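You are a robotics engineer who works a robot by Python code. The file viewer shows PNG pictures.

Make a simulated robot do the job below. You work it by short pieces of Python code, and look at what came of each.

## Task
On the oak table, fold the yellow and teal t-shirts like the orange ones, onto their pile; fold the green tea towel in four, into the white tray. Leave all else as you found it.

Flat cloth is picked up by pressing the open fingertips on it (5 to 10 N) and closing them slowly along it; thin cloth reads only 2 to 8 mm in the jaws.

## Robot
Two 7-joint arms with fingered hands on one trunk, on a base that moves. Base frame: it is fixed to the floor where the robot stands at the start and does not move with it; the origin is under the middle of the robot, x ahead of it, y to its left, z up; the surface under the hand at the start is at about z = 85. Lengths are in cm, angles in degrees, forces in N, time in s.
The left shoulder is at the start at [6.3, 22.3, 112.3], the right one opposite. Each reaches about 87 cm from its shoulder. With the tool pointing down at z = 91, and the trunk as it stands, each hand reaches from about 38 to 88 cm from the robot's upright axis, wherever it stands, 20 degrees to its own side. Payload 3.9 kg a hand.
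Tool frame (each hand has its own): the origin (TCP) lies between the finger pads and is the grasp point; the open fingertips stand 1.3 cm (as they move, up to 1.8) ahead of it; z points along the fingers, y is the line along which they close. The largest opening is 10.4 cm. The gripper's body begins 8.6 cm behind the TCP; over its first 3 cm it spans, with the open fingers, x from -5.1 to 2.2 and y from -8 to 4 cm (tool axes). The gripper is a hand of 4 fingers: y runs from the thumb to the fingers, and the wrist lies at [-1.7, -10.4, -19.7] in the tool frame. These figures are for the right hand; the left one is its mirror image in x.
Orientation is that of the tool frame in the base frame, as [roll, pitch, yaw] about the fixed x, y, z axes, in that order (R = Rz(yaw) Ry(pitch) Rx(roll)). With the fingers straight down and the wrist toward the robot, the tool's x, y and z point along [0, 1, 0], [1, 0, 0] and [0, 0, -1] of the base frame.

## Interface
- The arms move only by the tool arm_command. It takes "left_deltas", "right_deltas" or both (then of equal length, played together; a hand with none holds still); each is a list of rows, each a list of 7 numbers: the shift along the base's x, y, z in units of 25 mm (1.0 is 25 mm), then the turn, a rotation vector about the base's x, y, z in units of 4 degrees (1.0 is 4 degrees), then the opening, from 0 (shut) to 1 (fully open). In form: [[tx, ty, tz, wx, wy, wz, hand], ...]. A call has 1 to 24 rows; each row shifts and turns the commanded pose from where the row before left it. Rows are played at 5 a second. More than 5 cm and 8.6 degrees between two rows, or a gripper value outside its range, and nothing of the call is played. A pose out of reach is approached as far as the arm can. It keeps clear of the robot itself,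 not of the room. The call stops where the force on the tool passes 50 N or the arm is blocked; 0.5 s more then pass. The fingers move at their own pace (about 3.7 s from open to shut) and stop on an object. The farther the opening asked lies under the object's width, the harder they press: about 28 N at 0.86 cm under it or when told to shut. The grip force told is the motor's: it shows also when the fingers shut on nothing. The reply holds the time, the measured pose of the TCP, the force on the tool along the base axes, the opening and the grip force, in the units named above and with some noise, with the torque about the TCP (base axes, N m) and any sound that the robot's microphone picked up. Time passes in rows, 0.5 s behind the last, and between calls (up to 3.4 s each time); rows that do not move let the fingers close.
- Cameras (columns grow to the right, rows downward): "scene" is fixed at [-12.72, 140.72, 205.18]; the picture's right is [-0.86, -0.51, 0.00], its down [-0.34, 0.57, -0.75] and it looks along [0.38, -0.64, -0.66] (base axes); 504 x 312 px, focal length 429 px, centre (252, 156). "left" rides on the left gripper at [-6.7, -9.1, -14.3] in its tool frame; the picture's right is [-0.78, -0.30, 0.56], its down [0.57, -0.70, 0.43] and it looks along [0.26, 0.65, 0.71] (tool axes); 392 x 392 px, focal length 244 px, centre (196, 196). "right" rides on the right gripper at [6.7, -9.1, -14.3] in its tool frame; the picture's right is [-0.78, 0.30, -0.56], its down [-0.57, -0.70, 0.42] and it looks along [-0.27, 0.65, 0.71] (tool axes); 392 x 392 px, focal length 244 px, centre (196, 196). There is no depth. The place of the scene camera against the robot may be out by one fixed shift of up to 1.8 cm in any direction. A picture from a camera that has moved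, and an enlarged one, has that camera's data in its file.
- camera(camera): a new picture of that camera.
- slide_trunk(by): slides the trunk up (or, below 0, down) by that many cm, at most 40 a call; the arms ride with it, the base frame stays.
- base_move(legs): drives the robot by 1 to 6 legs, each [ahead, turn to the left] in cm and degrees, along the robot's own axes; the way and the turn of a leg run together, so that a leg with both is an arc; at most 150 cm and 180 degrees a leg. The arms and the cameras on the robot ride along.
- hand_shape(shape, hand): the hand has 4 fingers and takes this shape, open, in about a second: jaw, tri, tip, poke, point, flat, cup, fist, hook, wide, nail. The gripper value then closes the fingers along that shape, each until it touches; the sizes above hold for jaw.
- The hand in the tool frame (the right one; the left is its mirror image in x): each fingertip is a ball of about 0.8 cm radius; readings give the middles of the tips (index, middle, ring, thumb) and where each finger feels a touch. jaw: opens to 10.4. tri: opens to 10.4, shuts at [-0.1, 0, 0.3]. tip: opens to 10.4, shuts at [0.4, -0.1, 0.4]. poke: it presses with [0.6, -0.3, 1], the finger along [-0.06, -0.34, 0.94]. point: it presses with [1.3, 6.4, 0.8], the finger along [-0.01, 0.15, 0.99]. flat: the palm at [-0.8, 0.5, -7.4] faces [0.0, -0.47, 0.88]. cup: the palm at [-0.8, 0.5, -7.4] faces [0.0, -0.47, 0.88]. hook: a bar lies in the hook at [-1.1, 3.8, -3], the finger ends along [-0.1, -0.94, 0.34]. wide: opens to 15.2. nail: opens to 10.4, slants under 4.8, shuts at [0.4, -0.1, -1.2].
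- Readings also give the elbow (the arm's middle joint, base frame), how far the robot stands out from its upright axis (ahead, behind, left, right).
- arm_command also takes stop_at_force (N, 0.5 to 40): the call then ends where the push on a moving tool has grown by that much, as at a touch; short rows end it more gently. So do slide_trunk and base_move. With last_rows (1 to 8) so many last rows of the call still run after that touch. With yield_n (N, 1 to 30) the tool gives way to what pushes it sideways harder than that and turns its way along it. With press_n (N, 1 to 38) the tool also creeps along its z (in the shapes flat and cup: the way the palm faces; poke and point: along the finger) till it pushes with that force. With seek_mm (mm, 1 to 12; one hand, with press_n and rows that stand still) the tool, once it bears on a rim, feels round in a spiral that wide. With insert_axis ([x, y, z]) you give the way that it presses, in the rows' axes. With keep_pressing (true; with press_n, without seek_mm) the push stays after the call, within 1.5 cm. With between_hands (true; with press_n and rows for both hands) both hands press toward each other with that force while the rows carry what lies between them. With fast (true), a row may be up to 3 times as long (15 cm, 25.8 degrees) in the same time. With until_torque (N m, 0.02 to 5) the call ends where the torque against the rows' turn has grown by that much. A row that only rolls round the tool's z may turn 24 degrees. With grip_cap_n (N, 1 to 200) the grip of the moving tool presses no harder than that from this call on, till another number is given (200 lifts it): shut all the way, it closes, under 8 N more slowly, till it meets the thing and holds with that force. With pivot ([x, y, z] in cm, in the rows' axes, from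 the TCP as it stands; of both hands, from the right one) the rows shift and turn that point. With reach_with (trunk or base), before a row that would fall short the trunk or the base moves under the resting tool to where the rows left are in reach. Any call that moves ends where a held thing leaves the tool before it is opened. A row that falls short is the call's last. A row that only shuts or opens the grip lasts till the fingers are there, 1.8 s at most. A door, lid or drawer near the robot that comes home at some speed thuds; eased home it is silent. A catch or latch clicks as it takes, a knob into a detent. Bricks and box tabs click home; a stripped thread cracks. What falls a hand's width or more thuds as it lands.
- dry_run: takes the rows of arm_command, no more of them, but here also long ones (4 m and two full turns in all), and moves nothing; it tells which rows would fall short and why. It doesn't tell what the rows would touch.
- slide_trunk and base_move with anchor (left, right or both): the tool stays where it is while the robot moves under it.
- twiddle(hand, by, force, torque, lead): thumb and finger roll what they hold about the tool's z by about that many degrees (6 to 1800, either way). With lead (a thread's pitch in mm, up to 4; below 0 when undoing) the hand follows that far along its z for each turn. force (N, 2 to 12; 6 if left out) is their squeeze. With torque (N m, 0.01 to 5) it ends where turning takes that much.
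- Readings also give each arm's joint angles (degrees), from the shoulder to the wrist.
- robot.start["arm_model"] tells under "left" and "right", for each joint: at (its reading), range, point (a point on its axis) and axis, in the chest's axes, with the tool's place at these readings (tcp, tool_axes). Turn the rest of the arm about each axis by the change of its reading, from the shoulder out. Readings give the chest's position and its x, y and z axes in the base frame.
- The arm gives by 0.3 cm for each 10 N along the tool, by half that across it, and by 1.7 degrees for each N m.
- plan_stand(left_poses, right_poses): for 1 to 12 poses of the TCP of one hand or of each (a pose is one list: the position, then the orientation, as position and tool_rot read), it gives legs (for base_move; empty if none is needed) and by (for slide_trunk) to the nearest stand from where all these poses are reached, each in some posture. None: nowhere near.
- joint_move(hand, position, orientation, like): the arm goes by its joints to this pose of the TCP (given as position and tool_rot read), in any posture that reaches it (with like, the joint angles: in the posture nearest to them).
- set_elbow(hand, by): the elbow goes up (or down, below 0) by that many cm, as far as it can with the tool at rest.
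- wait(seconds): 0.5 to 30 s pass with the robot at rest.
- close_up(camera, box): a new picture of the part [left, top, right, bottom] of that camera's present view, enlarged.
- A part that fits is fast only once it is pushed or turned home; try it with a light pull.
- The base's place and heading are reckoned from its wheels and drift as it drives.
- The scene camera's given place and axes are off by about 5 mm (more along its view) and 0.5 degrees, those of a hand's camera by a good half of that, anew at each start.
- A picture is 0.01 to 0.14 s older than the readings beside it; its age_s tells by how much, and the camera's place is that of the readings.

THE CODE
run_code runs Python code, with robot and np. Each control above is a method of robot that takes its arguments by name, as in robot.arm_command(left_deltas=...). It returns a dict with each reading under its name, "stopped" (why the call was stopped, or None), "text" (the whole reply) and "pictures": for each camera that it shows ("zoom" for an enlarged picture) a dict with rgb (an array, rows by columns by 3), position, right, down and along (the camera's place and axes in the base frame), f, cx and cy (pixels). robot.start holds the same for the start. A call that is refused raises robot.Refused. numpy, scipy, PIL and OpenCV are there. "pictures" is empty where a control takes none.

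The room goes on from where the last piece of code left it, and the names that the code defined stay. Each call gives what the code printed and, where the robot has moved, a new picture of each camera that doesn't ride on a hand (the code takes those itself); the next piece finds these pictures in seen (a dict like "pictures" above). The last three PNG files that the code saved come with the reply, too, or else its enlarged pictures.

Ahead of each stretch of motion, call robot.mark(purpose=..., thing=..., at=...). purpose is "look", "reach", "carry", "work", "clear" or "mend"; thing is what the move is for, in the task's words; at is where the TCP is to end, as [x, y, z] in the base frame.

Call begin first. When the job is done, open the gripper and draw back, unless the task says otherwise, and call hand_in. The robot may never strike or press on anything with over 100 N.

Request:
begin()

```text
The code runs in /workdir/runs/start0.
time: 0.0
left_position: [37.51, 47.48, 106.96]
left_tool_rot: [179.8, 0.4, 90.0]
left_force: [0.0, 0.0, 0.0]
left_ft_torque: [0.0, 0.0, 0.0]
left_grip_width: 10.38
left_grasp_force: 0.1
left_shape: jaw
left_fingertips: [[-1.19, 5.94, 0.29], [1.1, 6.03, 0.36], [3.49, 5.94, 0.0], [-0.01, -5.97, 0.08]]
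left_joint angles: [-19.1, 63.0, 58.0, 131.6, 82.7, -98.2, 14.9]
left_elbow: [1.81, 49.01, 101.8]
right_position: [50.44, 5.17, 109.88]
right_tool_rot: [179.7, 0.0, 89.8]
right_force: [0.0, 0.0, 0.0]
right_ft_torque: [0.0, 0.0, 0.0]
right_grip_width: 10.38
right_grasp_force: 0.0
right_shape: jaw
right_fingertips: [[1.26, 5.87, 0.25], [-1.05, 6.03, 0.38], [-3.51, 5.86, 0.01], [-0.01, -5.96, 0.11]]
right_joint angles: [99.3, 43.4, -59.9, 97.1, -108.4, 95.9, -107.8]
right_elbow: [35.51, -29.78, 123.1]
trunk travel left (down, up): [-57.4, 36.6]
robot x, y, heading: [-0.17, 0.18, -0.2]
stands out: [58.0, 24.0, 56.0, 36.0]
chest position: [0.03, 0.02, 112.13]
chest axes: [[1.0, 0.0, -0.0002], [0.0, 1.0, -0.0002], [0.0002, 0.0002, 1.0]]
at 0 s; pictures: scene
```

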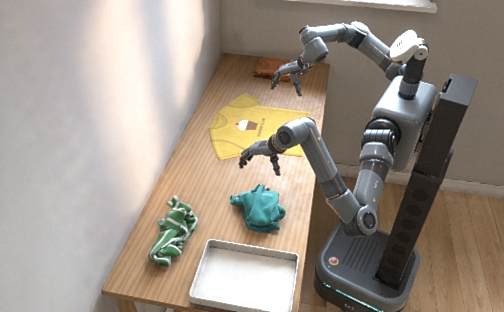

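```python
from PIL import Image
import os, json
print(robot.start.keys())
def save(p, name, s=1):
    im=Image.fromarray(np.asarray(p['rgb']).astype(np.uint8))
    if s!=1: im=im.resize((int(im.width*s),int(im.height*s)),Image.LANCZOS)
    im.save(name); return os.path.abspath(name)
r=robot.camera(camera='scene'); S0=r['pictures']['scene']
print({k:v for k,v in S0.items() if k!='rgb'})
print(save(S0,'s.png',3))
for h in ['left','right']:
    r=robot.camera(camera=h); p=r['pictures'][h]
    globals()['P0'+h]=p
    print({k:v for k,v in p.items() if k!='rgb'})
    save(p,h+'.png',2)
print(r['text'])
print(robot.start['arm_model'])
```

```text
dict_keys(['stopped', 'text', 'time', 'left_position', 'left_tool_rot', 'left_force', 'left_ft_torque', 'left_grip_width', 'left_grasp_force', 'left_shape', 'left_fingertips', 'left_joint angles', 'left_elbow', 'right_position', 'right_tool_rot', 'right_force', 'right_ft_torque', 'right_grip_width', 'right_grasp_force', 'right_shape', 'right_fingertips', 'right_joint angles', 'right_elbow', 'trunk travel left (down, up)', 'robot x, y, heading', 'stands out', 'chest position', 'chest axes', 'pictures', 'arm_model'])
{'position': array([-12.72, 140.72, 205.18]), 'right': array([-0.8586, -0.5126,  0.    ]), 'down': array([-0.3389,  0.5677, -0.7502]), 'along': array([ 0.3845, -0.6442, -0.6612]), 'f': 428.6, 'cx': 252.0, 'cy': 156.0, 'age_s': 0.091}
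/workdir/runs/start0/s.png
{'position': array([ 28.46,  40.92, 121.28]), 'right': array([-0.2941, -0.78  , -0.5524]), 'down': array([-0.7   ,  0.5693, -0.4312]), 'along': array([ 0.6508,  0.2598, -0.7134]), 'f': 244.3, 'cx': 196.0, 'cy': 196.0, 'age_s': 0.093}
{'position': array([ 41.32,  11.91, 124.23]), 'right': array([ 0.2916, -0.7763,  0.5588]), 'down': array([-0.7011, -0.5708, -0.4272]), 'along': array([ 0.6507, -0.2672, -0.7108]), 'f': 244.3, 'cx': 196.0, 'cy': 196.0, 'age_s': 0.105}
taken
{'left': {'at': [-19.09, 62.98, 57.95, 131.63, 82.65, -98.19, 14.94], 'range': [[-66.0, 170.0], [-23.0, 147.0], [-147.0, 147.0], [2.0, 144.0], [-164.0, 164.0], [-115.0, 115.0], [-172.0, 172.0]], 'point': [[6.98, 15.34, 0.01], [6.31, 22.25, 0.12], [4.33, 29.88, -3.5], [1.8, 49.02, -10.29], [10.04, 49.12, -2.55], [26.94, 49.26, 14.46], [30.27, 49.23, 10.08]], 'axis': [[0.0, -0.9553, -0.2957], [0.9451, 0.0967, -0.3123], [0.228, -0.8796, 0.4175], [0.6767, -0.1652, -0.7175], [-0.6747, 0.2509, -0.6941], [-0.2057, -0.9671, -0.1496], [-0.6055, 0.0057, 0.7958]], 'slides': [False, False, False, False, False, False, False], 'tcp': [37.48, 47.44, -5.14], 'tool_axes': [[0.0005, 1.0, -0.0067], [1.0, -0.0005, 0.0046], [0.0046, -0.0067, -1.0]]}, 'right': {'at': [99.3, 43.36, -59.95, 97.11, -108.37, 95.87, -107.84], 'range': [[-66.0, 170.0], [-23.0, 147.0], [-147.0, 147.0], [2.0, 144.0], [-164.0, 164.0], [-115.0, 115.0], [-172.0, 172.0]], 'point': [[6.98, -15.37, 0.01], [9.01, -21.62, 2.28], [16.69, -24.9, 4.62], [35.5, -29.86, 10.96], [40.23, -20.33, 14.77], [39.84, 3.51, 17.38], [43.18, 3.49, 13.01]], 'axis': [[0.0, -0.9554, 0.2954], [0.1617, -0.2915, -0.9428], [0.8857, -0.3785, 0.269], [-0.358, -0.1876, 0.9147], [0.1839, 0.9462, 0.2661], [-0.756, 0.3092, -0.577], [0.6061, -0.0022, -0.7954]], 'slides':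 [False, False, False, False, False, False, False], 'tcp': [50.4, 5.15, -2.21], 'tool_axes': [[0.0037, 1.0, 0.0], [1.0, -0.0037, 0.0054], [0.0054, 0.0, -1.0]]}}
at 0 s; pictures: s.png, left.png, right.png
```

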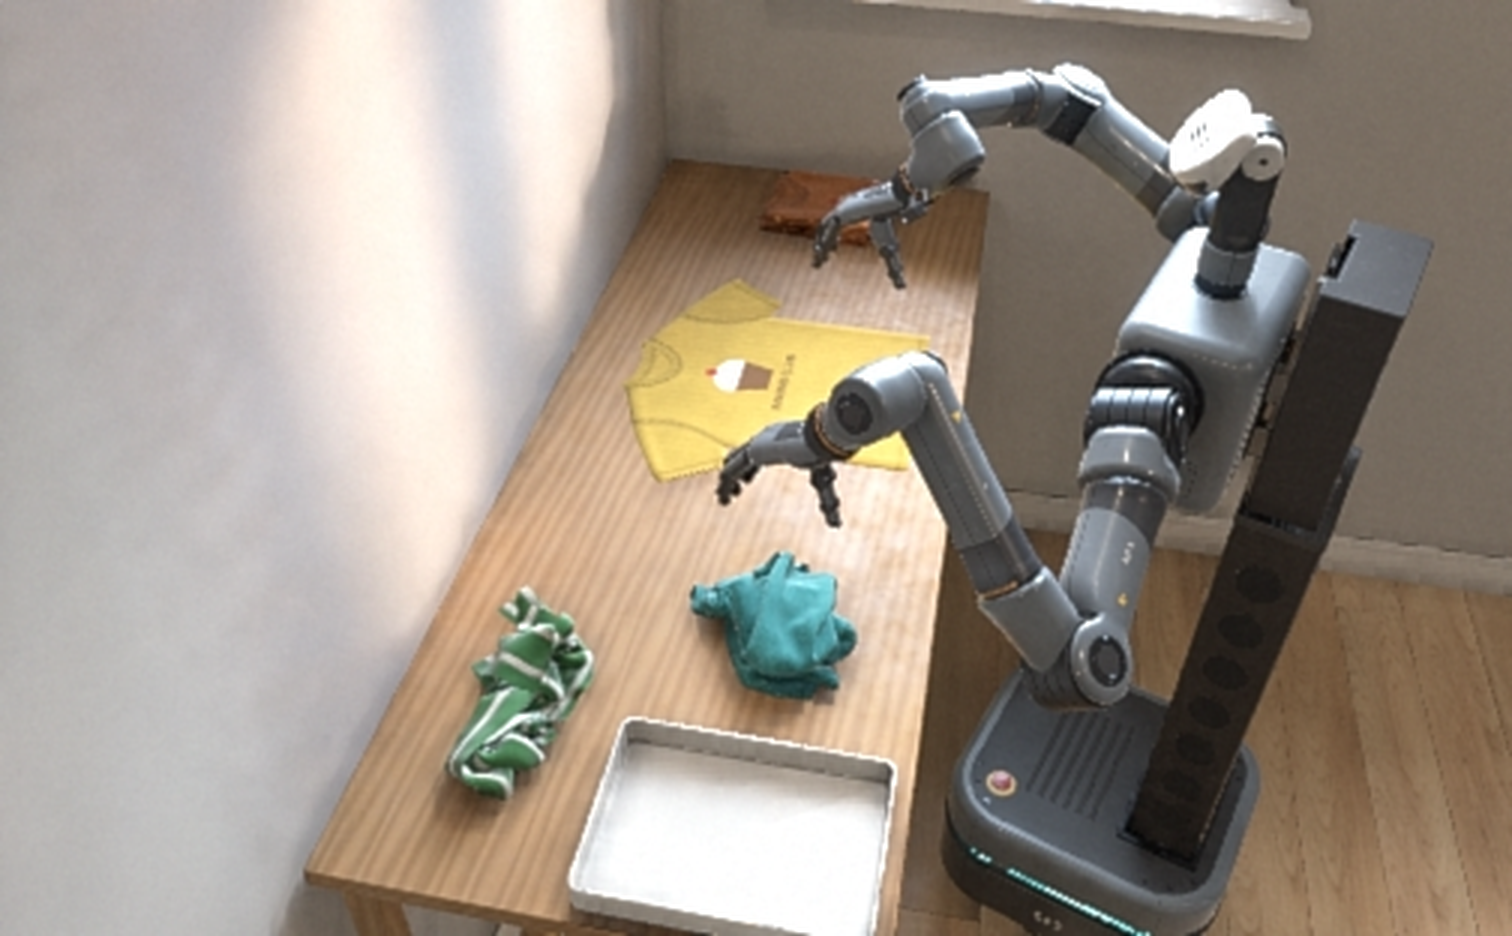

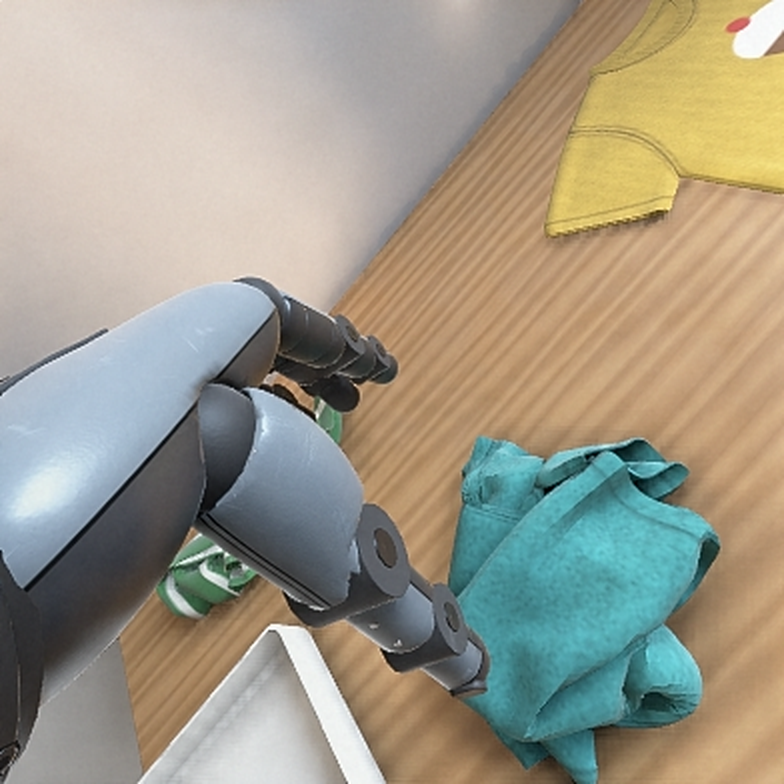

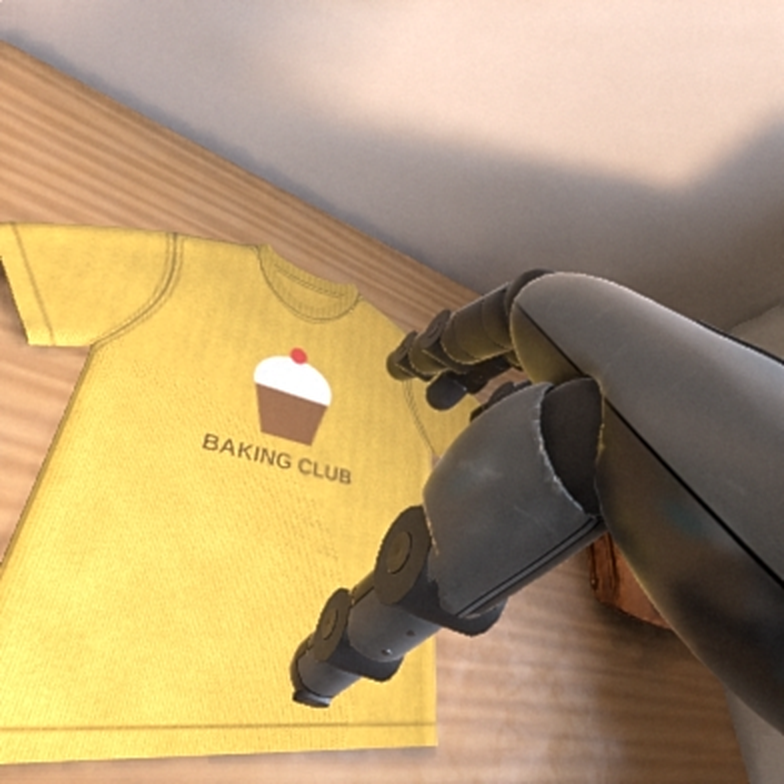

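```python
import cv2
from scipy.spatial.transform import Rotation as Rot
def ray(p,u,v):
    return np.array(p['along'])+np.array(p['right'])*(u-p['cx'])/p['f']+np.array(p['down'])*(v-p['cy'])/p['f']
def hit(p,u,v,z=85.0):
    d=ray(p,u,v); o=np.array(p['position']); return o+d*(z-o[2])/d[2]
def proj(p,X):
    d=np.asarray(X,float)-np.array(p['position'])
    zz=d@np.array(p['along'])
    return np.stack([p['cx']+p['f']*(d@np.array(p['right']))/zz, p['cy']+p['f']*(d@np.array(p['down']))/zz],-1)
def ortho(p,x0,x1,y0,y1,z=85.0,s=8,grid=10,name=None):
    # up = +x, left = +y
    W=int((y1-y0)*s);H=int((x1-x0)*s)
    yy,xx=np.meshgrid(y1-(np.arange(W)+.5)/s, x1-(np.arange(H)+.5)/s)
    X=np.stack([xx,yy,np.full_like(xx,z)],-1)
    uv=proj(p,X).astype(np.float32)
    bad=((X-np.array(p['position']))@np.array(p['along']))<=0
    uv[bad]=-10
    im=cv2.remap(np.ascontiguousarray(p['rgb']).astype(np.uint8),uv[...,0]-.5,uv[...,1]-.5,cv2.INTER_CUBIC)
    if grid:
        ov=im.copy()
        for x in np.arange(np.ceil(x0/grid)*grid,x1,grid):
            v=int((x1-x)*s); cv2.line(ov,(0,v),(W,v),(0,0,255),1)
        for y in np.arange(np.ceil(y0/grid)*grid,y1,grid):
            u=int((y1-y)*s); cv2.line(ov,(u,0),(u,H),(0,0,255),1)
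        im=cv2.addWeighted(ov,.3,im,.7,0)
        for x in np.arange(np.ceil(x0/grid)*grid,x1,grid):
            v=int((x1-x)*s); cv2.putText(im,str(int(x)),(2,v-2),0,.45,(0,0,255),1,cv2.LINE_AA)
        for y in np.arange(np.ceil(y0/grid)*grid,y1,grid):
            u=int((y1-y)*s); cv2.putText(im,str(int(y)),(u+2,12),0,.45,(0,0,255),1,cv2.LINE_AA)
    if name: Image.fromarray(im).save(name)
    return im
ortho(S0,15,105,-90,110,name='o.png',s=7)
r=robot.close_up(camera='scene',box=[240,45,324,97]); Z=r['pictures']['zoom']; print({k:v for k,v in Z.items() if k!='rgb'},Z['rgb'].shape)
save(Z,'z1.png',2)
ortho(P0right,20,100,-60,50,name='o2.png',s=9)
```

```text
{'position': array([-12.72, 140.72, 205.18]), 'right': array([-0.8586, -0.5126,  0.    ]), 'down': array([-0.3389,  0.5677, -0.7502]), 'along': array([ 0.3845, -0.6442, -0.6612]), 'f': 2571.6, 'cx': 72.0, 'cy': 666.0, 'age_s': 0.091} (312, 504, 3)
at 0 s; pictures: o.png, z1.png, o2.png
```

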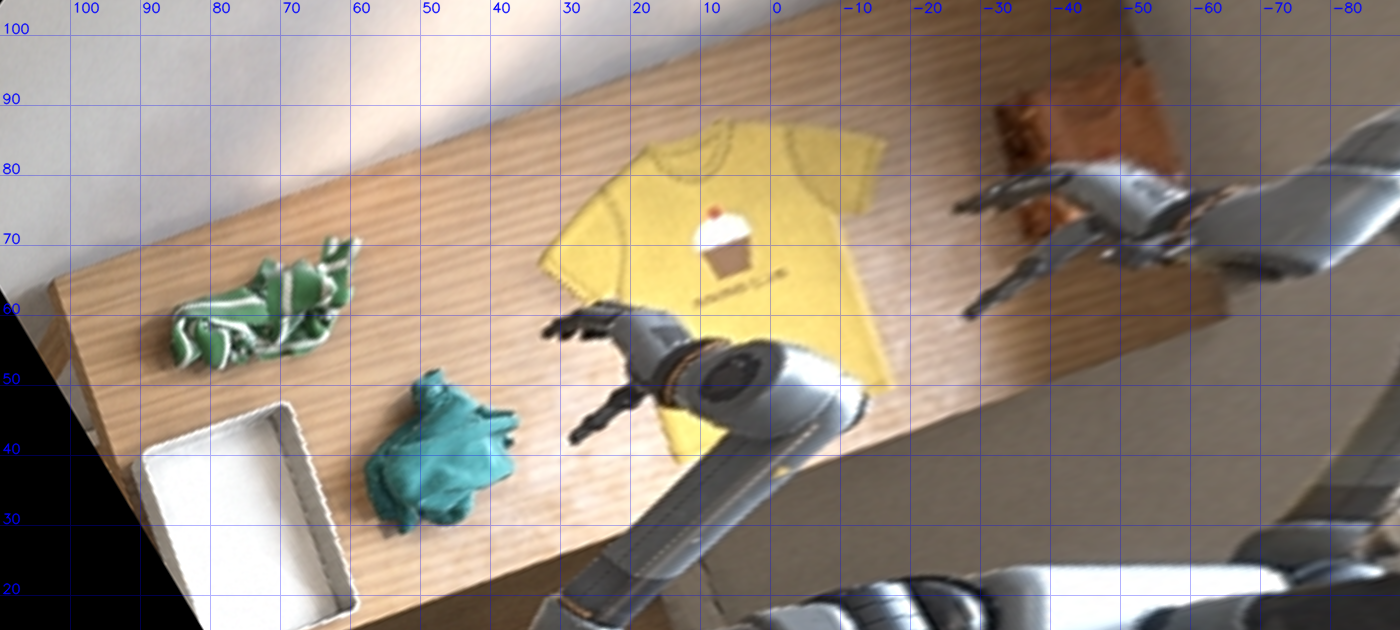

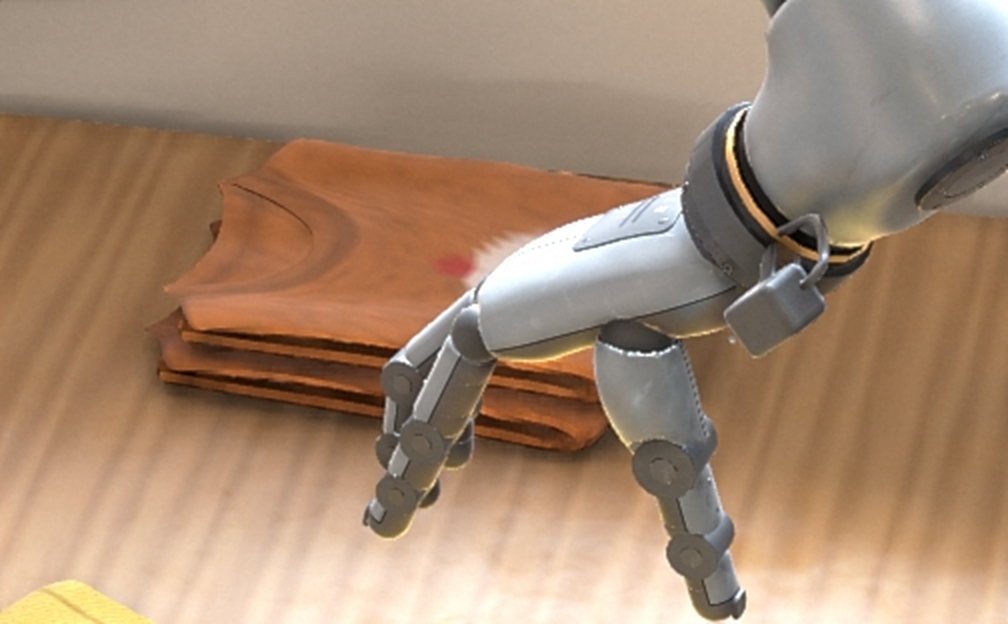

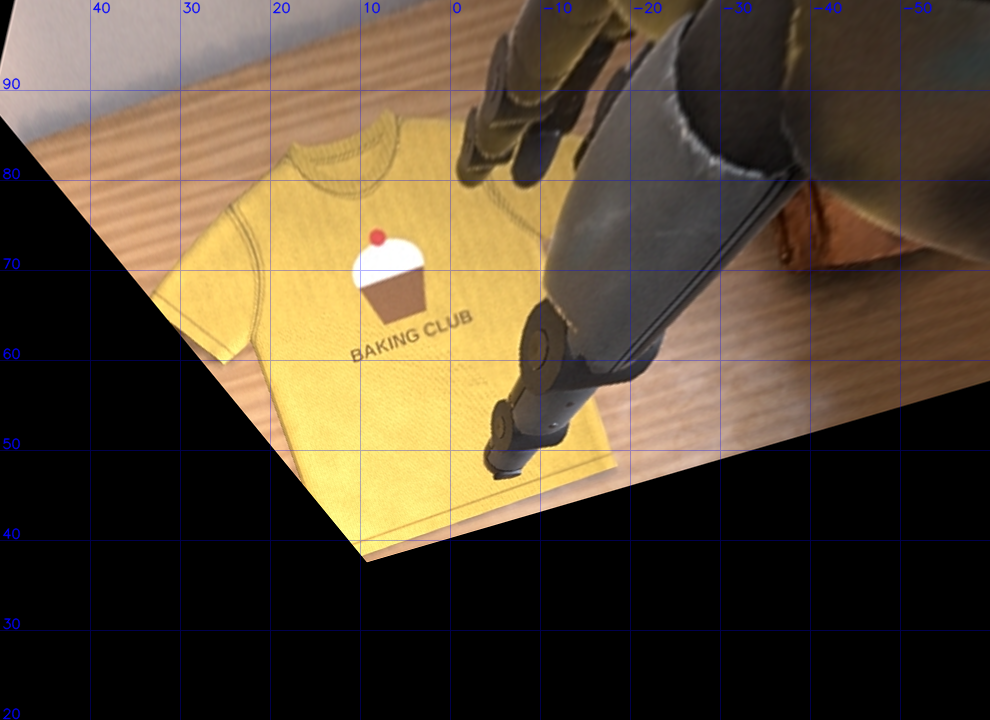

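```python
for nm,(u,v) in dict(farL=(307/3,873/3),farR=(672/3,160/3),nearR=(988/3,192/3),near=(905/3,880/3),near2=(945/3,560/3),far2=(500/3,500/3)).items():
    print(nm,hit(S0,u,v).round(1))
def zoom(cam,box):
    return robot.close_up(camera=cam,box=[float(b) for b in box])['pictures']['zoom']
Za=zoom('scene',[215,175,299,240]);print(Za['rgb'].shape,Za['f']);save(Za,'a.png',2)
Zb=zoom('scene',[125,190,225,272]);print(Zb['rgb'].shape,Zb['f']);save(Zb,'b.png',2)
Zc=zoom('left',[200,200,392,392]);print(Zc['rgb'].shape,Zc['f']);save(Zc,'c.png',2)
```

```text
farL [ 64.6 102.4  85. ]
farR [117.5 -45.7  85. ]
nearR [ 59.9 -65.6  85. ]
near [10.8 71.2 85. ]
near2 [26.6 26.6 85. ]
far2 [84.  47.4 85. ]
(312, 504, 3) 2057.3
(312, 504, 3) 1630.8
(392, 392, 3) 498.8
at 0 s; pictures: a.png, b.png, c.png
```

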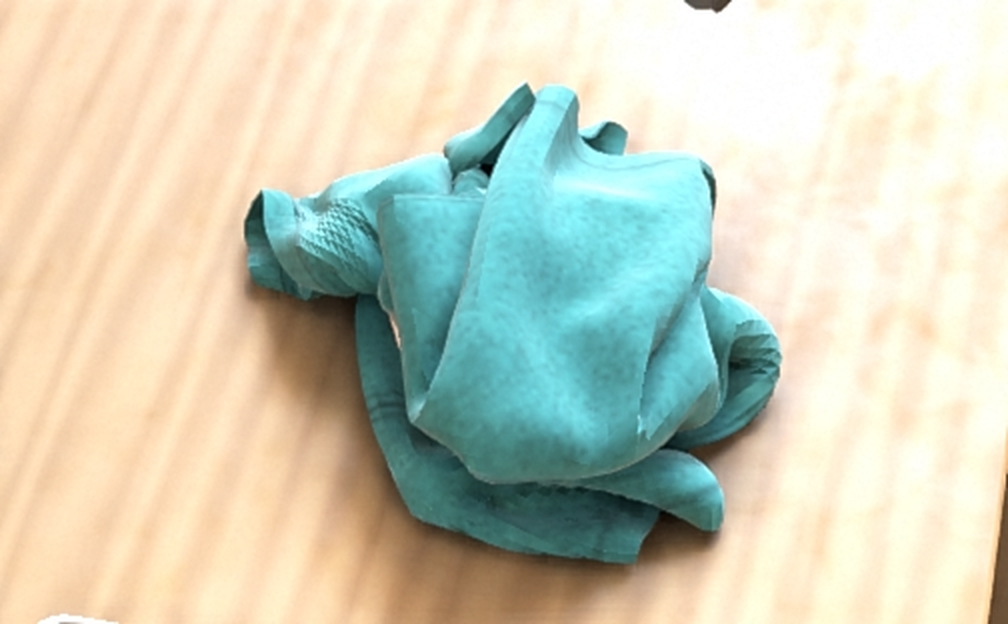

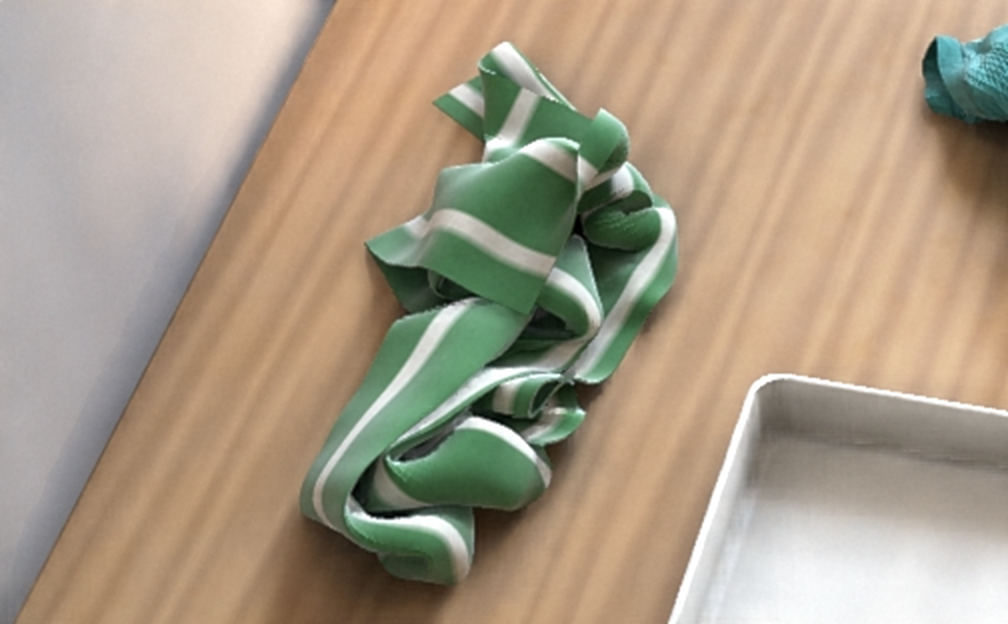

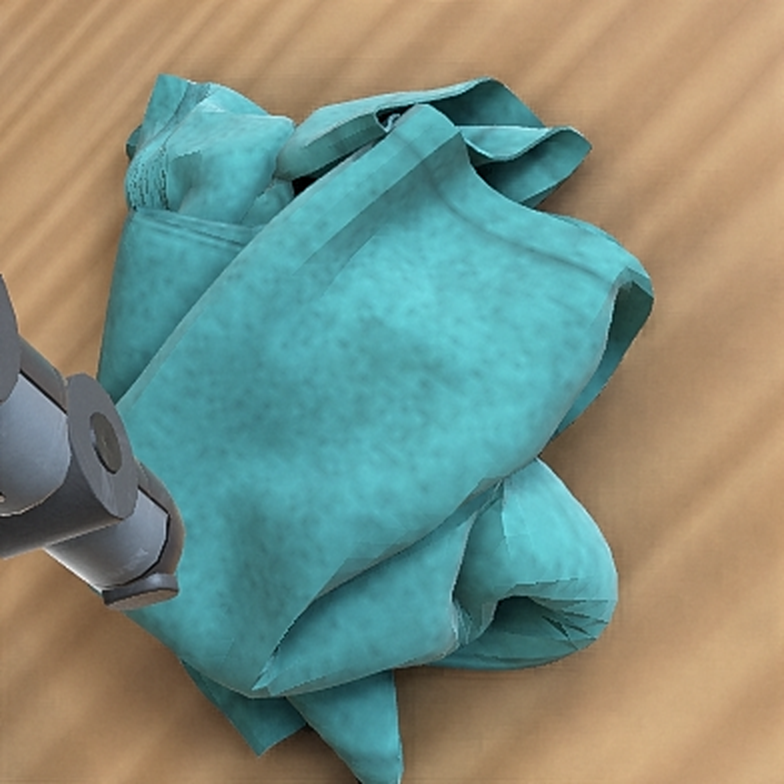

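```python
TH=np.radians(19.7)
RT=Rot.from_euler('z',TH).as_matrix()   # table -> base
def T2B(X): return np.asarray(X,float)@RT.T
def B2T(X): return np.asarray(X,float)@RT
def hitT(p,u,v,z=85.0): return B2T(hit(p,u,v,z))
def projT(p,X): return proj(p,T2B(X))
def orthoT(ps,u0,u1,v0,v1,z=85.0,s=8,grid=10,name=None,pts=()):
    if isinstance(ps,dict): ps=[ps]
    W=int((v1-v0)*s);H=int((u1-u0)*s)
    yy,xx=np.meshgrid(v1-(np.arange(W)+.5)/s, u1-(np.arange(H)+.5)/s)
    X=T2B(np.stack([xx,yy,np.full_like(xx,z)],-1))
    im=np.zeros((H,W,3),np.uint8)
    for p in ps:
        uv=proj(p,X).astype(np.float32)
        h,w=p['rgb'].shape[:2]
        ok=(((X-np.array(p['position']))@np.array(p['along']))>0)&(uv[...,0]>1)&(uv[...,0]<w-1)&(uv[...,1]>1)&(uv[...,1]<h-1)
        t=cv2.remap(np.ascontiguousarray(p['rgb']).astype(np.uint8),uv[...,0]-.5,uv[...,1]-.5,cv2.INTER_CUBIC)
        im[ok]=t[ok]
    if grid:
        ov=im.copy()
        us=np.arange(np.ceil(u0/grid)*grid,u1,grid); vs=np.arange(np.ceil(v0/grid)*grid,v1,grid)
        for x in us: v=int((u1-x)*s); cv2.line(ov,(0,v),(W,v),(0,0,255),1)
        for y in vs: u=int((v1-y)*s); cv2.line(ov,(u,0),(u,H),(0,0,255),1)
        im=cv2.addWeighted(ov,.25,im,.75,0)
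        for x in us: v=int((u1-x)*s); cv2.putText(im,str(int(x)),(2,v-2),0,.45,(0,0,255),1,cv2.LINE_AA)
        for y in vs: u=int((v1-y)*s); cv2.putText(im,str(int(y)),(u+2,12),0,.45,(0,0,255),1,cv2.LINE_AA)
    for q in pts: cv2.circle(im,(int((v1-q[1])*s),int((u1-q[0])*s)),4,(255,0,0),1,cv2.LINE_AA)
    if name: Image.fromarray(im).save(name)
    return im
def tiles(u0,u1,v0,v1,z=85,mag=4):
    c=projT(S0,[[u0,v0,z],[u0,v1,z],[u1,v0,z],[u1,v1,z]])
    x0,y0=np.maximum(c.min(0),0);x1,y1=np.minimum(c.max(0),[504,312])
    w,h=504/mag,312/mag
    nx=max(1,int(np.ceil((x1-x0-3)/(w-3))));ny=max(1,int(np.ceil((y1-y0-3)/(h-3))))
    out=[]
    for a in (np.linspace(x0,x1-w,nx) if nx>1 else [(x0+x1-w)/2]):
        for b in (np.linspace(y0,y1-h,ny) if ny>1 else [(y0+y1-h)/2]):
            a_=min(max(a,0),504-w);b_=min(max(b,0),312-h)
            out.append(zoom('scene',[a_,b_,a_+w,b_+h]))
    return out
def top(u0,u1,v0,v1,z=85.3,s=14,mag=5,name='top.png',grid=5,pts=()):
    global TL
    TL=tiles(u0,u1,v0,v1,z,mag)
    return orthoT(TL,u0,u1,v0,v1,z,s,grid,name,pts)
top(28,100,-88,80,z=85,s=9,mag=3,grid=10);
orthoT(P0right,30,98,-55,15,z=85.3,s=13,grid=5,name='o2.png');
```

```text
at 0 s; pictures: top.png, o2.png
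```

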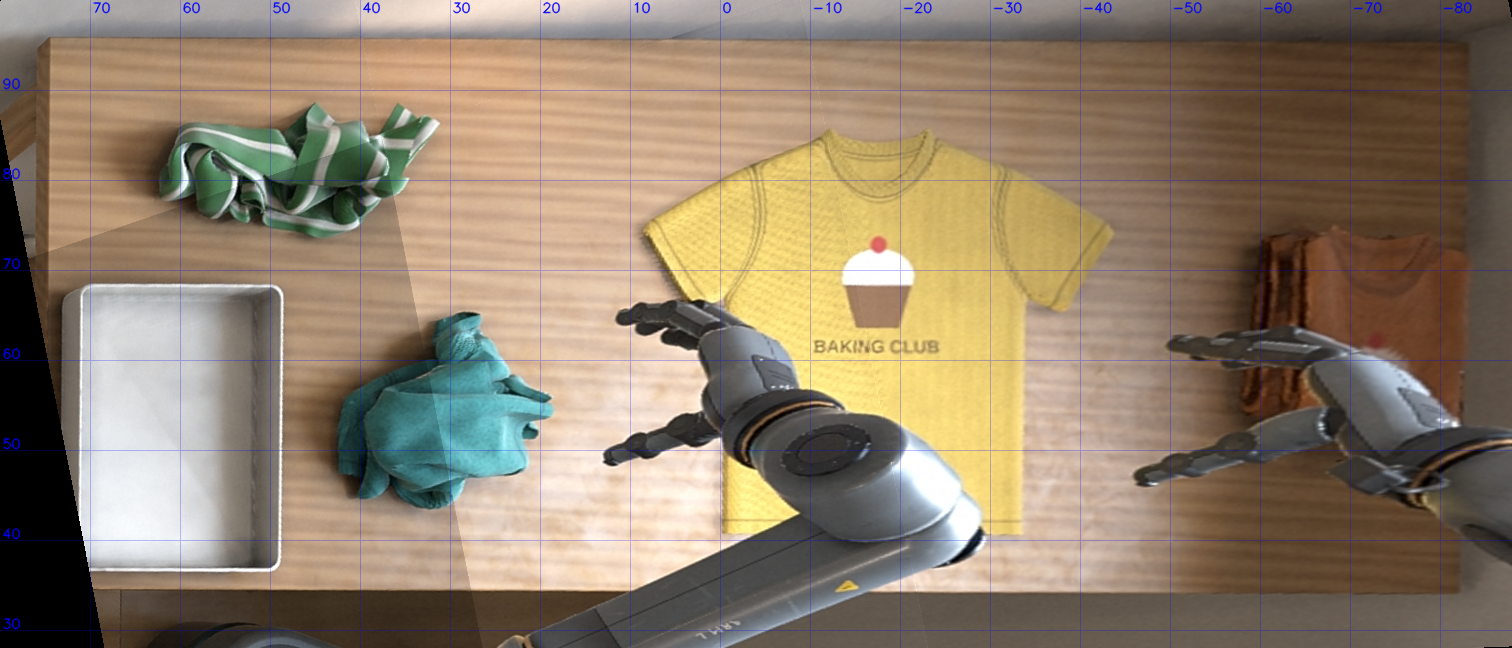

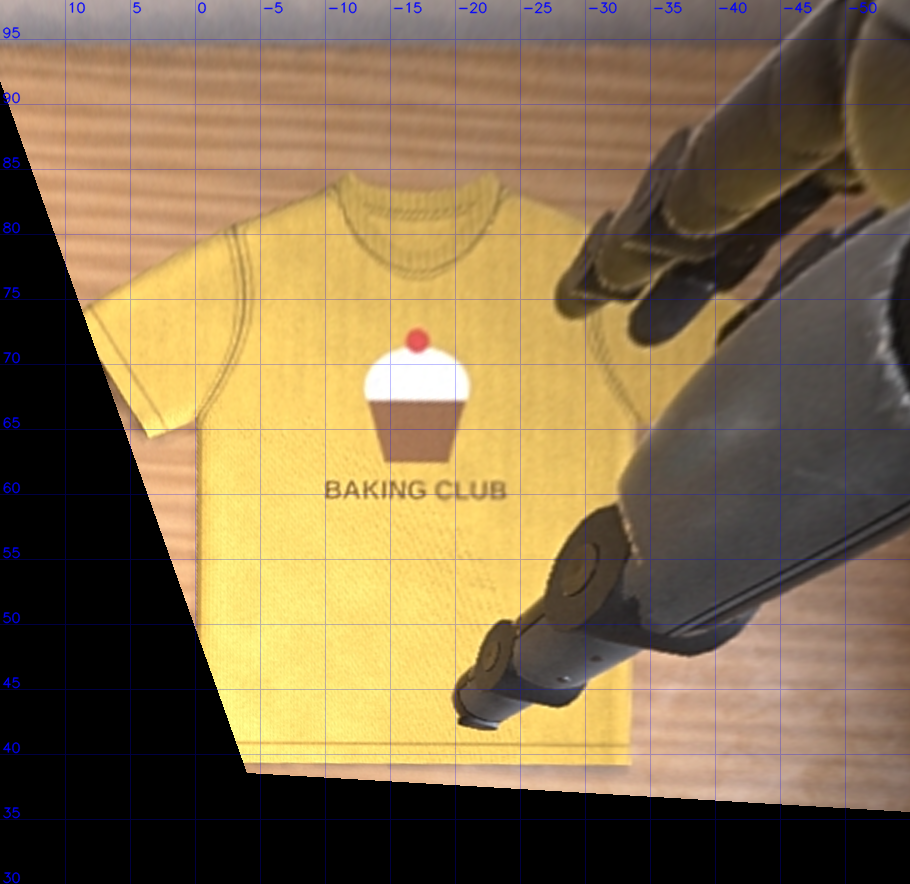

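```python
save(zoom('right',[115,105,195,185]),'a.png',2)
save(zoom('left',[260,50,350,140]),'b.png',2)
save(zoom('scene',[250,52,298,84]),'c.png',2.5)
```

```text
at 0 s; pictures: a.png, b.png, c.png
```

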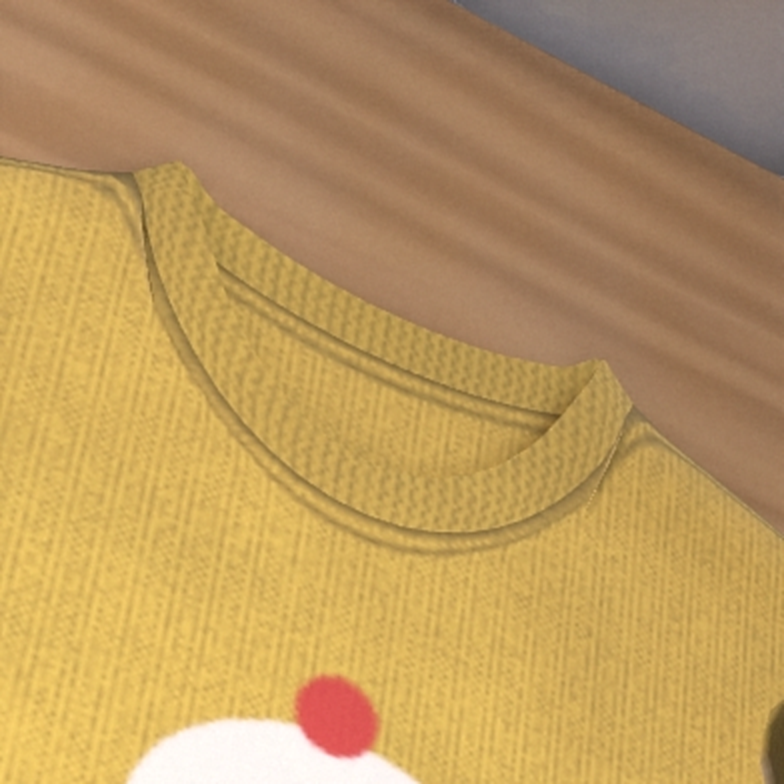

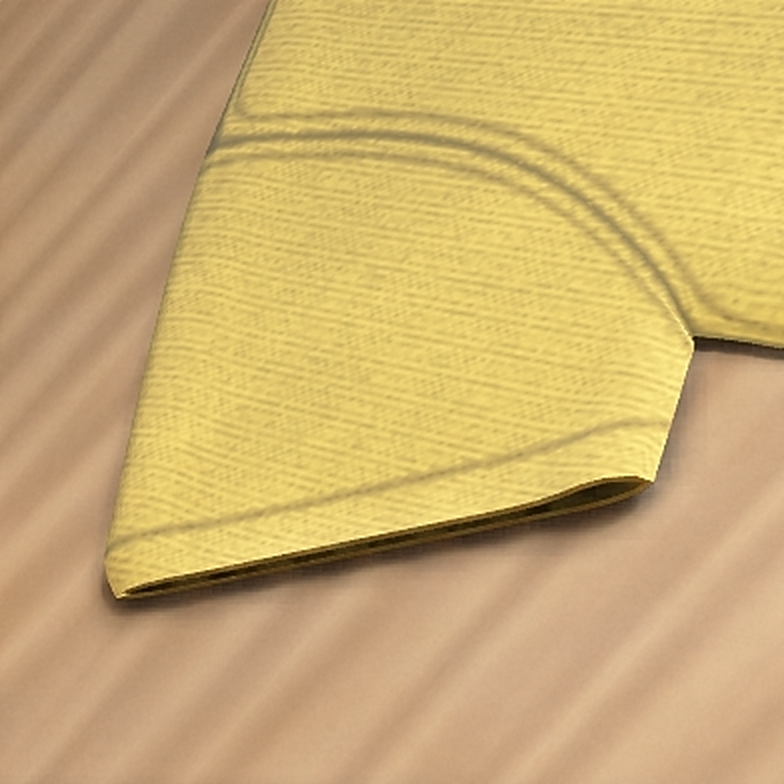

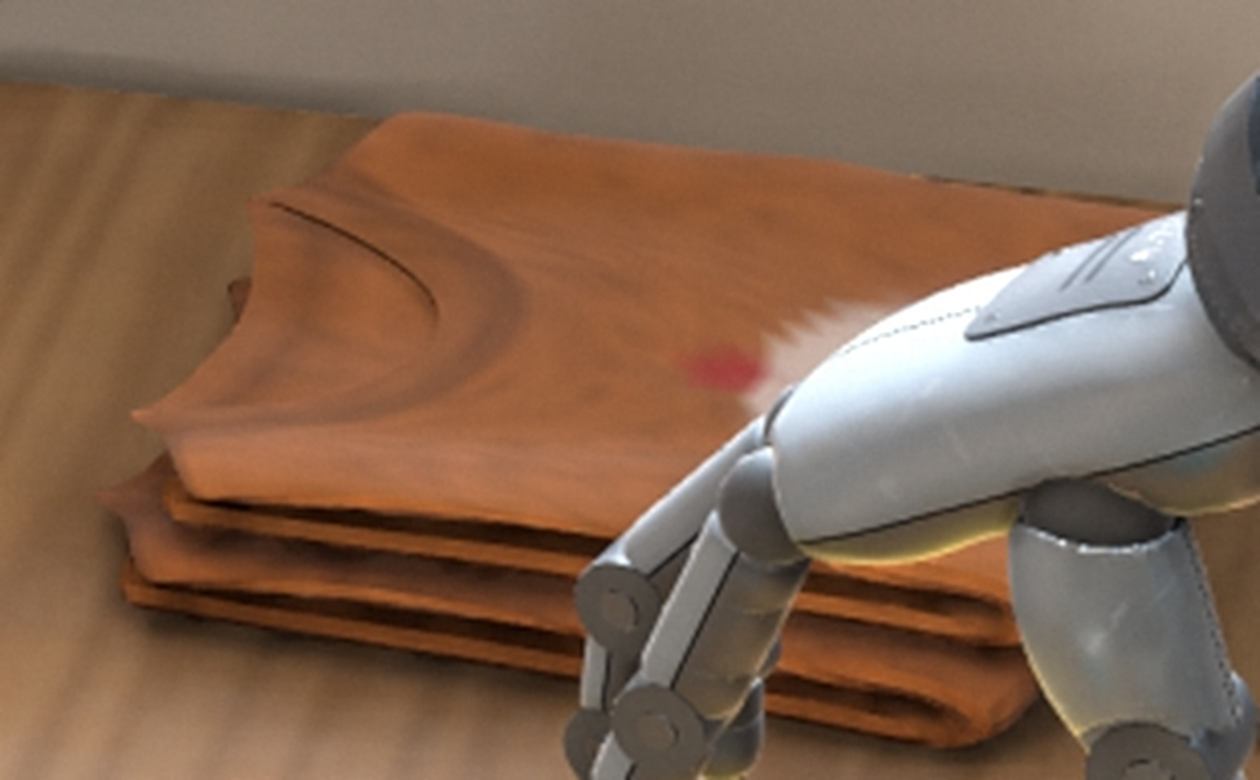

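```python
from scipy.optimize import least_squares
AM=robot.start['arm_model']
def fk(h,q):
    m=AM[h]; R=np.eye(3); t=np.zeros(3); pts=[]
    for i in range(7):
        p=np.array(m['point'][i]); a=np.array(m['axis'][i]); a=a/np.linalg.norm(a)
        pts.append(R@p+t)
        Ri=Rot.from_rotvec(a*np.radians(q[i]-m['at'][i])).as_matrix()
        t=t+R@(p-Ri@p); R=R@Ri
    return R@np.array(m['tcp'])+t, R@np.array(m['tool_axes']).T, np.array(pts)
def ik(h,pos,R,q0,w=0.002):
    rg=np.array(AM[h]['range'],float); lo=rg[:,0]+3; hi=rg[:,1]-3
    q0=np.clip(q0,lo+.1,hi-.1)
    def f(q):
        p,Rq,_=fk(h,q)
        return np.r_[p-pos,Rot.from_matrix(Rq@R.T).as_rotvec()*30,w*(q-q0)]
    s=least_squares(f,q0,bounds=(lo,hi),max_nfev=60)
    return s.x,np.linalg.norm(s.fun[:6])
R0=np.array([[0,1,0],[1,0,0],[0,0,-1.]])
def ori(yaw=0,tilt=0,roll=0):
    # table-frame tool orientation. yaw: about vertical; tilt>0: fingers swing toward tool +y (forward); roll>0: fingertips swing to the left
    return (Rot.from_euler('z',yaw,degrees=True)*Rot.from_euler('x',roll,degrees=True)*Rot.from_euler('y',-tilt,degrees=True)).as_matrix()@R0
for h in ['left','right']:
    p,R,pts=fk(h,AM[h]['at']); print(h,np.linalg.norm(pts[3]-pts[1]),np.linalg.norm(pts[5]-pts[3]),R.T@(pts[5]-p))
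q=np.array(AM['left']['at'])
for cz in [112,122,132,142]:
  print('chest',cz)
  for (x,y,z,yaw,tilt) in [(80,13,86.5,0,0),(80,13,86.5,0,20),(60,13,86.5,0,0),(43,13,86.5,0,0),(43,13,86.5,0,30),(40,13,86.5,-45,0),(85,13,133,0,60),(70,13,140,0,45),(80,20,86.5,-90,0),(80,0,86.5,-90,0),(45,20,86.5,-90,0),(45,0,86.5,-90,0)]:
    qq,e=ik('left',np.array([x,y,z-cz]),ori(yaw,tilt),q)
    print((x,y,z,yaw,tilt),qq.round(0),round(e,1),(fk('left',qq)[2][3]+[0,0,cz]).round(0))
```

```text
left 29.07475021388834 35.27945152634888 [  1.68341  -10.45075  -19.660678]
right 29.068197398531616 34.2579757136933 [ -1.679072 -10.448146 -19.647024]
chest 112
(80, 13, 86.5, 0, 0) [-63. 144.  48. 107.  55. -24.  88.] 20.0 [ 23.  41. 126.]
(80, 13, 86.5, 0, 20) [ 47.  20. -33.  67.   5. -51.  44.] 0.0 [31. 27. 96.]
(60, 13, 86.5, 0, 0) [-63. 144.  48. 121.  49. -36.  97.] 6.4 [ 23.  41. 126.]
(43, 13, 86.5, 0, 0) [   2.   19.  -33.  141.   -6. -102.   36.] 0.0 [10. 30. 84.]
(43, 13, 86.5, 0, 30) [-28.  16. -39. 141. -42. -53.  39.] 0.0 [-5. 28. 86.]
(40, 13, 86.5, -45, 0) [  -4.  -20.  -13.  141.    2. -112.  -38.] 0.4 [ 8. 12. 85.]
(85, 13, 133, 0, 60) [-63. 144.  72.  85.   5. -28. 115.] 12.2 [ 23.  40. 127.]
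(70, 13, 140, 0, 45) [-52. 144.  84.  93.  55. -47.  72.] 4.3 [ 21.  39. 130.]
(80, 20, 86.5, -90, 0) [ 78.  26. -38.  21.  91. -81. -85.] 7.4 [ 38.  25. 111.]
(80, 0, 86.5, -90, 0) [ 82.  11. -43.  21.  91. -70. -72.] 7.7 [ 38.  17. 111.]
(45, 20, 86.5, -90, 0) [ 13.  42.  -4. 123.  84. -99. -45.] 0.0 [16. 41. 92.]
(45, 0, 86.5, -90, 0) [ 28.  25. -30. 122.  64. -92. -26.] 0.0 [24. 32. 90.]
chest 122
(80, 13, 86.5, 0, 0) [-63. 144.  39. 109.  39. -19. 102.] 24.8 [ 23.  41. 136.]
(80, 13, 86.5, 0, 20) [ 42.   4. -15.  50. -12. -36.  36.] 0.0 [ 29.  21. 102.]
(60, 13, 86.5, 0, 0) [ 21.  25. -33. 102.   8. -76.  43.] 0.0 [20. 32. 98.]
(43, 13, 86.5, 0, 0) [ -6.  29. -39. 132.  -8. -82.  46.] 0.0 [ 6. 35. 96.]
(43, 13, 86.5, 0, 30) [-50. -20. -33. 128. -26. -23.  -5.] 0.0 [-10.   9. 102.]
(40, 13, 86.5, -45, 0) [-10.  39. -26. 139.  31. -70.  -1.] 0.0 [ 5. 39. 99.]
(85, 13, 133, 0, 60) [ 65.  10.  -7.  66. -20. -36.  36.] 0.0 [ 36.  21. 113.]
(70, 13, 140, 0, 45) [ 69.  35. -22. 100.  13. -80.  41.] 0.0 [ 36.  31. 119.]
(80, 20, 86.5, -90, 0) [ 71.  23. -40.  21.  91. -73. -89.] 8.8 [ 37.  25. 117.]
(80, 0, 86.5, -90, 0) [ 75.   9. -46.  21.  91. -62. -76.] 9.2 [ 37.  17. 117.]
(45, 20, 86.5, -90, 0) [  7.  39. -11. 117.  75. -91. -56.] 0.0 [ 13.  40. 100.]
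(45, 0, 86.5, -90, 0) [ 19.  23. -34. 114.  55. -84. -37.] 0.0 [20. 31. 97.]
chest 132
(80, 13, 86.5, 0, 0) [  70.   10. -114.   21.   88.  -24.   48.] 2.3 [ 35.  19. 121.]
(80, 13, 86.5, 0, 20) [ 56.   9. -82.  12.  -9. -11. 105.] 0.1 [ 32.  20. 116.]
(60, 13, 86.5, 0, 0) [ 17.  20. -36.  88.   2. -62.  44.] 0.0 [ 18.  30. 106.]
(43, 13, 86.5, 0, 0) [-14.  19. -37. 117. -16. -64.  41.] 0.0 [  2.  30. 105.]
(43, 13, 86.5, 0, 30) [-44. -20. -22. 110. -26.  -8.   0.] 0.0 [ -8.  10. 110.]
(40, 13, 86.5, -45, 0) [-15.  30. -29. 124.  25. -59. -12.] 0.0 [  2.  35. 107.]
(85, 13, 133, 0, 60) [ 55.  23. -27.  67. -30. -32.  67.] 0.0 [ 34.  28. 120.]
(70, 13, 140, 0, 45) [ 53.  28. -21. 107.   1. -75.  40.] 0.0 [ 33.  31. 120.]
(80, 20, 86.5, -90, 0) [ 64.  20. -41.  21.  91. -64. -94.] 11.3 [ 36.  25. 123.]
(80, 0, 86.5, -90, 0) [ 68.   7. -48.  21.  91. -54. -80.] 11.7 [ 36.  17. 123.]
(45, 20, 86.5, -90, 0) [  4.  33. -16. 104.  68. -83. -68.] 0.0 [ 12.  37. 108.]
(45, 0, 86.5, -90, 0) [ 14.  18. -37. 101.  51. -75. -48.] 0.0 [ 17.  29. 105.]
chest 142
(80, 13, 86.5, 0, 0) [  64.    6. -141.   20.   85.  -11.   74.] 6.7 [ 33.  19. 127.]
(80, 13, 86.5, 0, 20) [  57.    9. -144.   11.   -2.  -11.  160.] 5.6 [ 31.  21. 125.]
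(60, 13, 86.5, 0, 0) [ 14.   5. -25.  66. -11. -45.  36.] 0.0 [ 17.  23. 115.]
(43, 13, 86.5, 0, 0) [-18.   7. -30.  97. -23. -46.  36.] 0.0 [  0.  24. 114.]
(43, 13, 86.5, 0, 30) [-35. -20. -12.  97.  24.  -1. -46.] 0.0 [ -5.  11. 118.]
(40, 13, 86.5, -45, 0) [-15.  21. -28. 106.  25. -48. -24.] 0.0 [  1.  31. 115.]
(85, 13, 133, 0, 60) [ 46.   9. -11.  60. -60. -18.  76.] 0.0 [ 31.  23. 124.]
(70, 13, 140, 0, 45) [ 42.  36. -30. 110.  -5. -66.  54.] 0.0 [ 29.  35. 127.]
(80, 20, 86.5, -90, 0) [ 57.  18. -43.  21.  91. -55. -97.] 14.8 [ 34.  25. 129.]
(80, 0, 86.5, -90, 0) [ 61.   5. -51.  21.  91. -45. -84.] 15.3 [ 34.  17. 129.]
(45, 20, 86.5, -90, 0) [  6.  26. -19.  86.  63. -75. -80.] 0.0 [ 13.  34. 116.]
(45, 0, 86.5, -90, 0) [ 13.  12. -36.  83.  49. -65. -61.] 0.0 [ 16.  26. 115.]
at 0 s; pictures: none, as the robot has not moved
```

```python
QN={'left':np.array([20,25,-25,95,5,-65,35.]),'right':np.array([20,25,-25,95,5,-65,35.])}
def ikT(h,pT,R,stand,q0=None,w=0.01):
    su,sv,sh,cz=stand
    Rs=Rot.from_euler('z',sh,degrees=True).as_matrix()
    pc=Rs.T@(np.array(pT,float)-[su,sv,cz])
    q,e=ik(h,pc,Rs.T@R,QN[h] if q0 is None else q0,w)
    el=Rs@fk(h,q)[2][3]+[su,sv,cz]
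    return q,e,el
for h,sg in [('left',1),('right',-1)]:
    print(h,fk(h,QN[h])[0].round(1),fk(h,QN[h])[1].round(2).tolist())
st=(8,-20,0,124)
for h,sg in [('left',1),('right',-1)]:
  for (x,y,z,yaw,tilt) in [(79,13.5,86.5,0,0),(79,13.5,86.5,20,0),(87,13.5,131,0,50),(43,13.5,87,0,30),(43,13.5,87,0,45),(81,16,86.5,-90,0),(81,16,86.5,-45,0),(81,1,86.5,-45,0),(48,25,86.5,-90,0),(48,-25,86.5,-90,0),(48,-25,86.5,0,0),(48,-8,86.5,-45,0),(40,8,88,-90,0),(40,8,88,0,0)]:
    q,e,el=ikT(h,[x,-20+sg*y,z],ori(sg*yaw,tilt),st)
    print(h,(x,y,z,yaw,tilt),q.round(0),round(e,1),el.round(0))
def drive(legs,s):
    u,v,h=s
    for a,t in legs:
        for i in range(50):
            h+=t/100; u+=a/50*np.cos(np.radians(h)); v+=a/50*np.sin(np.radians(h)); h+=t/100
    return np.round([u,v,h],1)
print(drive([[3,-55],[10,0],[11,75]],(-.1,.2,-19.9)),drive([[0,-58],[13,0],[10,78]],(-.1,.2,-19.9)))
```

```text
left [ 65.2  20.7 -35.4] [[-0.02, 0.99, 0.13], [1.0, 0.02, 0.05], [0.05, 0.13, -0.99]]
right [ 65.2 -20.7 -35.4] [[0.02, 0.99, 0.13], [1.0, -0.02, -0.05], [-0.05, 0.13, -0.99]]
left (79, 13.5, 86.5, 0, 0) [ 37.  16. -28.  71.  11. -64.  35.] 0.0 [ 36.   6. 103.]
left (79, 13.5, 86.5, 20, 0) [ 39.  11. -29.  66.  -2. -72.  56.] 0.0 [ 36.   4. 103.]
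left (87, 13.5, 131, 0, 50) [ 57.  23. -20.  86.  -5. -56.  40.] 0.0 [ 42.   8. 113.]
left (43, 13.5, 87, 0, 30) [-27.  50. -52. 129. -67. -54.  94.] 0.1 [  4.  22. 106.]
left (43, 13.5, 87, 0, 45) [-10.  58. -69. 120. -82. -70. 116.] 0.1 [ 11.  25. 106.]
left (81, 16, 86.5, -90, 0) [ 67.  18. -31.  22.  82. -76. -88.] 3.5 [ 45.   4. 117.]
left (81, 16, 86.5, -45, 0) [ 47.  19. -19.  54.  51. -63. -33.] 0.1 [ 40.   7. 108.]
left (81, 1, 86.5, -45, 0) [ 55.   6. -28.  45.  43. -55. -19.] 0.1 [ 41.  -0. 109.]
left (48, 25, 86.5, -90, 0) [ -6.  36.  -1. 121.  73. -95. -64.] 0.0 [ 15.  19. 100.]
left (48, -25, 86.5, -90, 0) [ 36.  -4. -58.  86.  40. -69. -17.] 0.0 [ 33.  -4. 101.]
left (48, -25, 86.5, 0, 0) [ 26. -20. -70.  73. -19. -91.  78.] 0.0 [ 26. -11. 101.]
left (48, -8, 86.5, -45, 0) [ 14.  19. -59. 119.   7. -74.  24.] 0.0 [24.  9. 97.]
left (40, 8, 88, -90, 0) [ -6.  41. -30. 141.  56. -80. -37.] 0.1 [ 15.  20. 101.]
left (40, 8, 88, 0, 0) [-19.  29. -56. 140. -30. -83.  53.] 0.0 [ 7. 14. 99.]
right (79, 13.5, 86.5, 0, 0) [ 37.  16. -28.  71.  11. -64.  35.] 0.0 [ 36. -46. 103.]
right (79, 13.5, 86.5, 20, 0) [ 39.  11. -29.  66.  -2. -72.  56.] 0.0 [ 36. -44. 103.]
right (87, 13.5, 131, 0, 50) [ 57.  23. -20.  86.  -5. -56.  40.] 0.0 [ 42. -48. 113.]
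right (43, 13.5, 87, 0, 30) [-27.  50. -52. 129. -67. -54.  94.] 0.1 [  4. -62. 106.]
right (43, 13.5, 87, 0, 45) [-10.  58. -69. 120. -82. -70. 116.] 0.1 [ 11. -65. 106.]
right (81, 16, 86.5, -90, 0) [ 67.  18. -31.  22.  82. -76. -88.] 3.5 [ 45. -44. 117.]
right (81, 16, 86.5, -45, 0) [ 47.  19. -19.  54.  51. -63. -33.] 0.1 [ 40. -47. 108.]
right (81, 1, 86.5, -45, 0) [ 55.   6. -28.  45.  43. -55. -19.] 0.1 [ 41. -40. 109.]
right (48, 25, 86.5, -90, 0) [ -6.  36.  -1. 121.  73. -95. -64.] 0.0 [ 15. -59. 100.]
right (48, -25, 86.5, -90, 0) [ 36.  -4. -58.  86.  40. -69. -17.] 0.0 [ 33. -36. 101.]
right (48, -25, 86.5, 0, 0) [ 26. -20. -70.  73. -19. -91.  78.] 0.0 [ 26. -29. 101.]
right (48, -8, 86.5, -45, 0) [ 14.  19. -59. 119.   7. -74.  24.] 0.0 [ 24. -49.  97.]
right (40, 8, 88, -90, 0) [ -5.  41. -31. 141.  56. -80. -37.] 0.1 [ 15. -60. 101.]
right (40, 8, 88, 0, 0) [-19.  29. -56. 140. -30. -83.  53.] 0.0 [  7. -54.  99.]
[ 12.6 -17.8   0.1] [  9.8 -18.3   0.1]
at 0 s; pictures: none, as the robot has not moved
```

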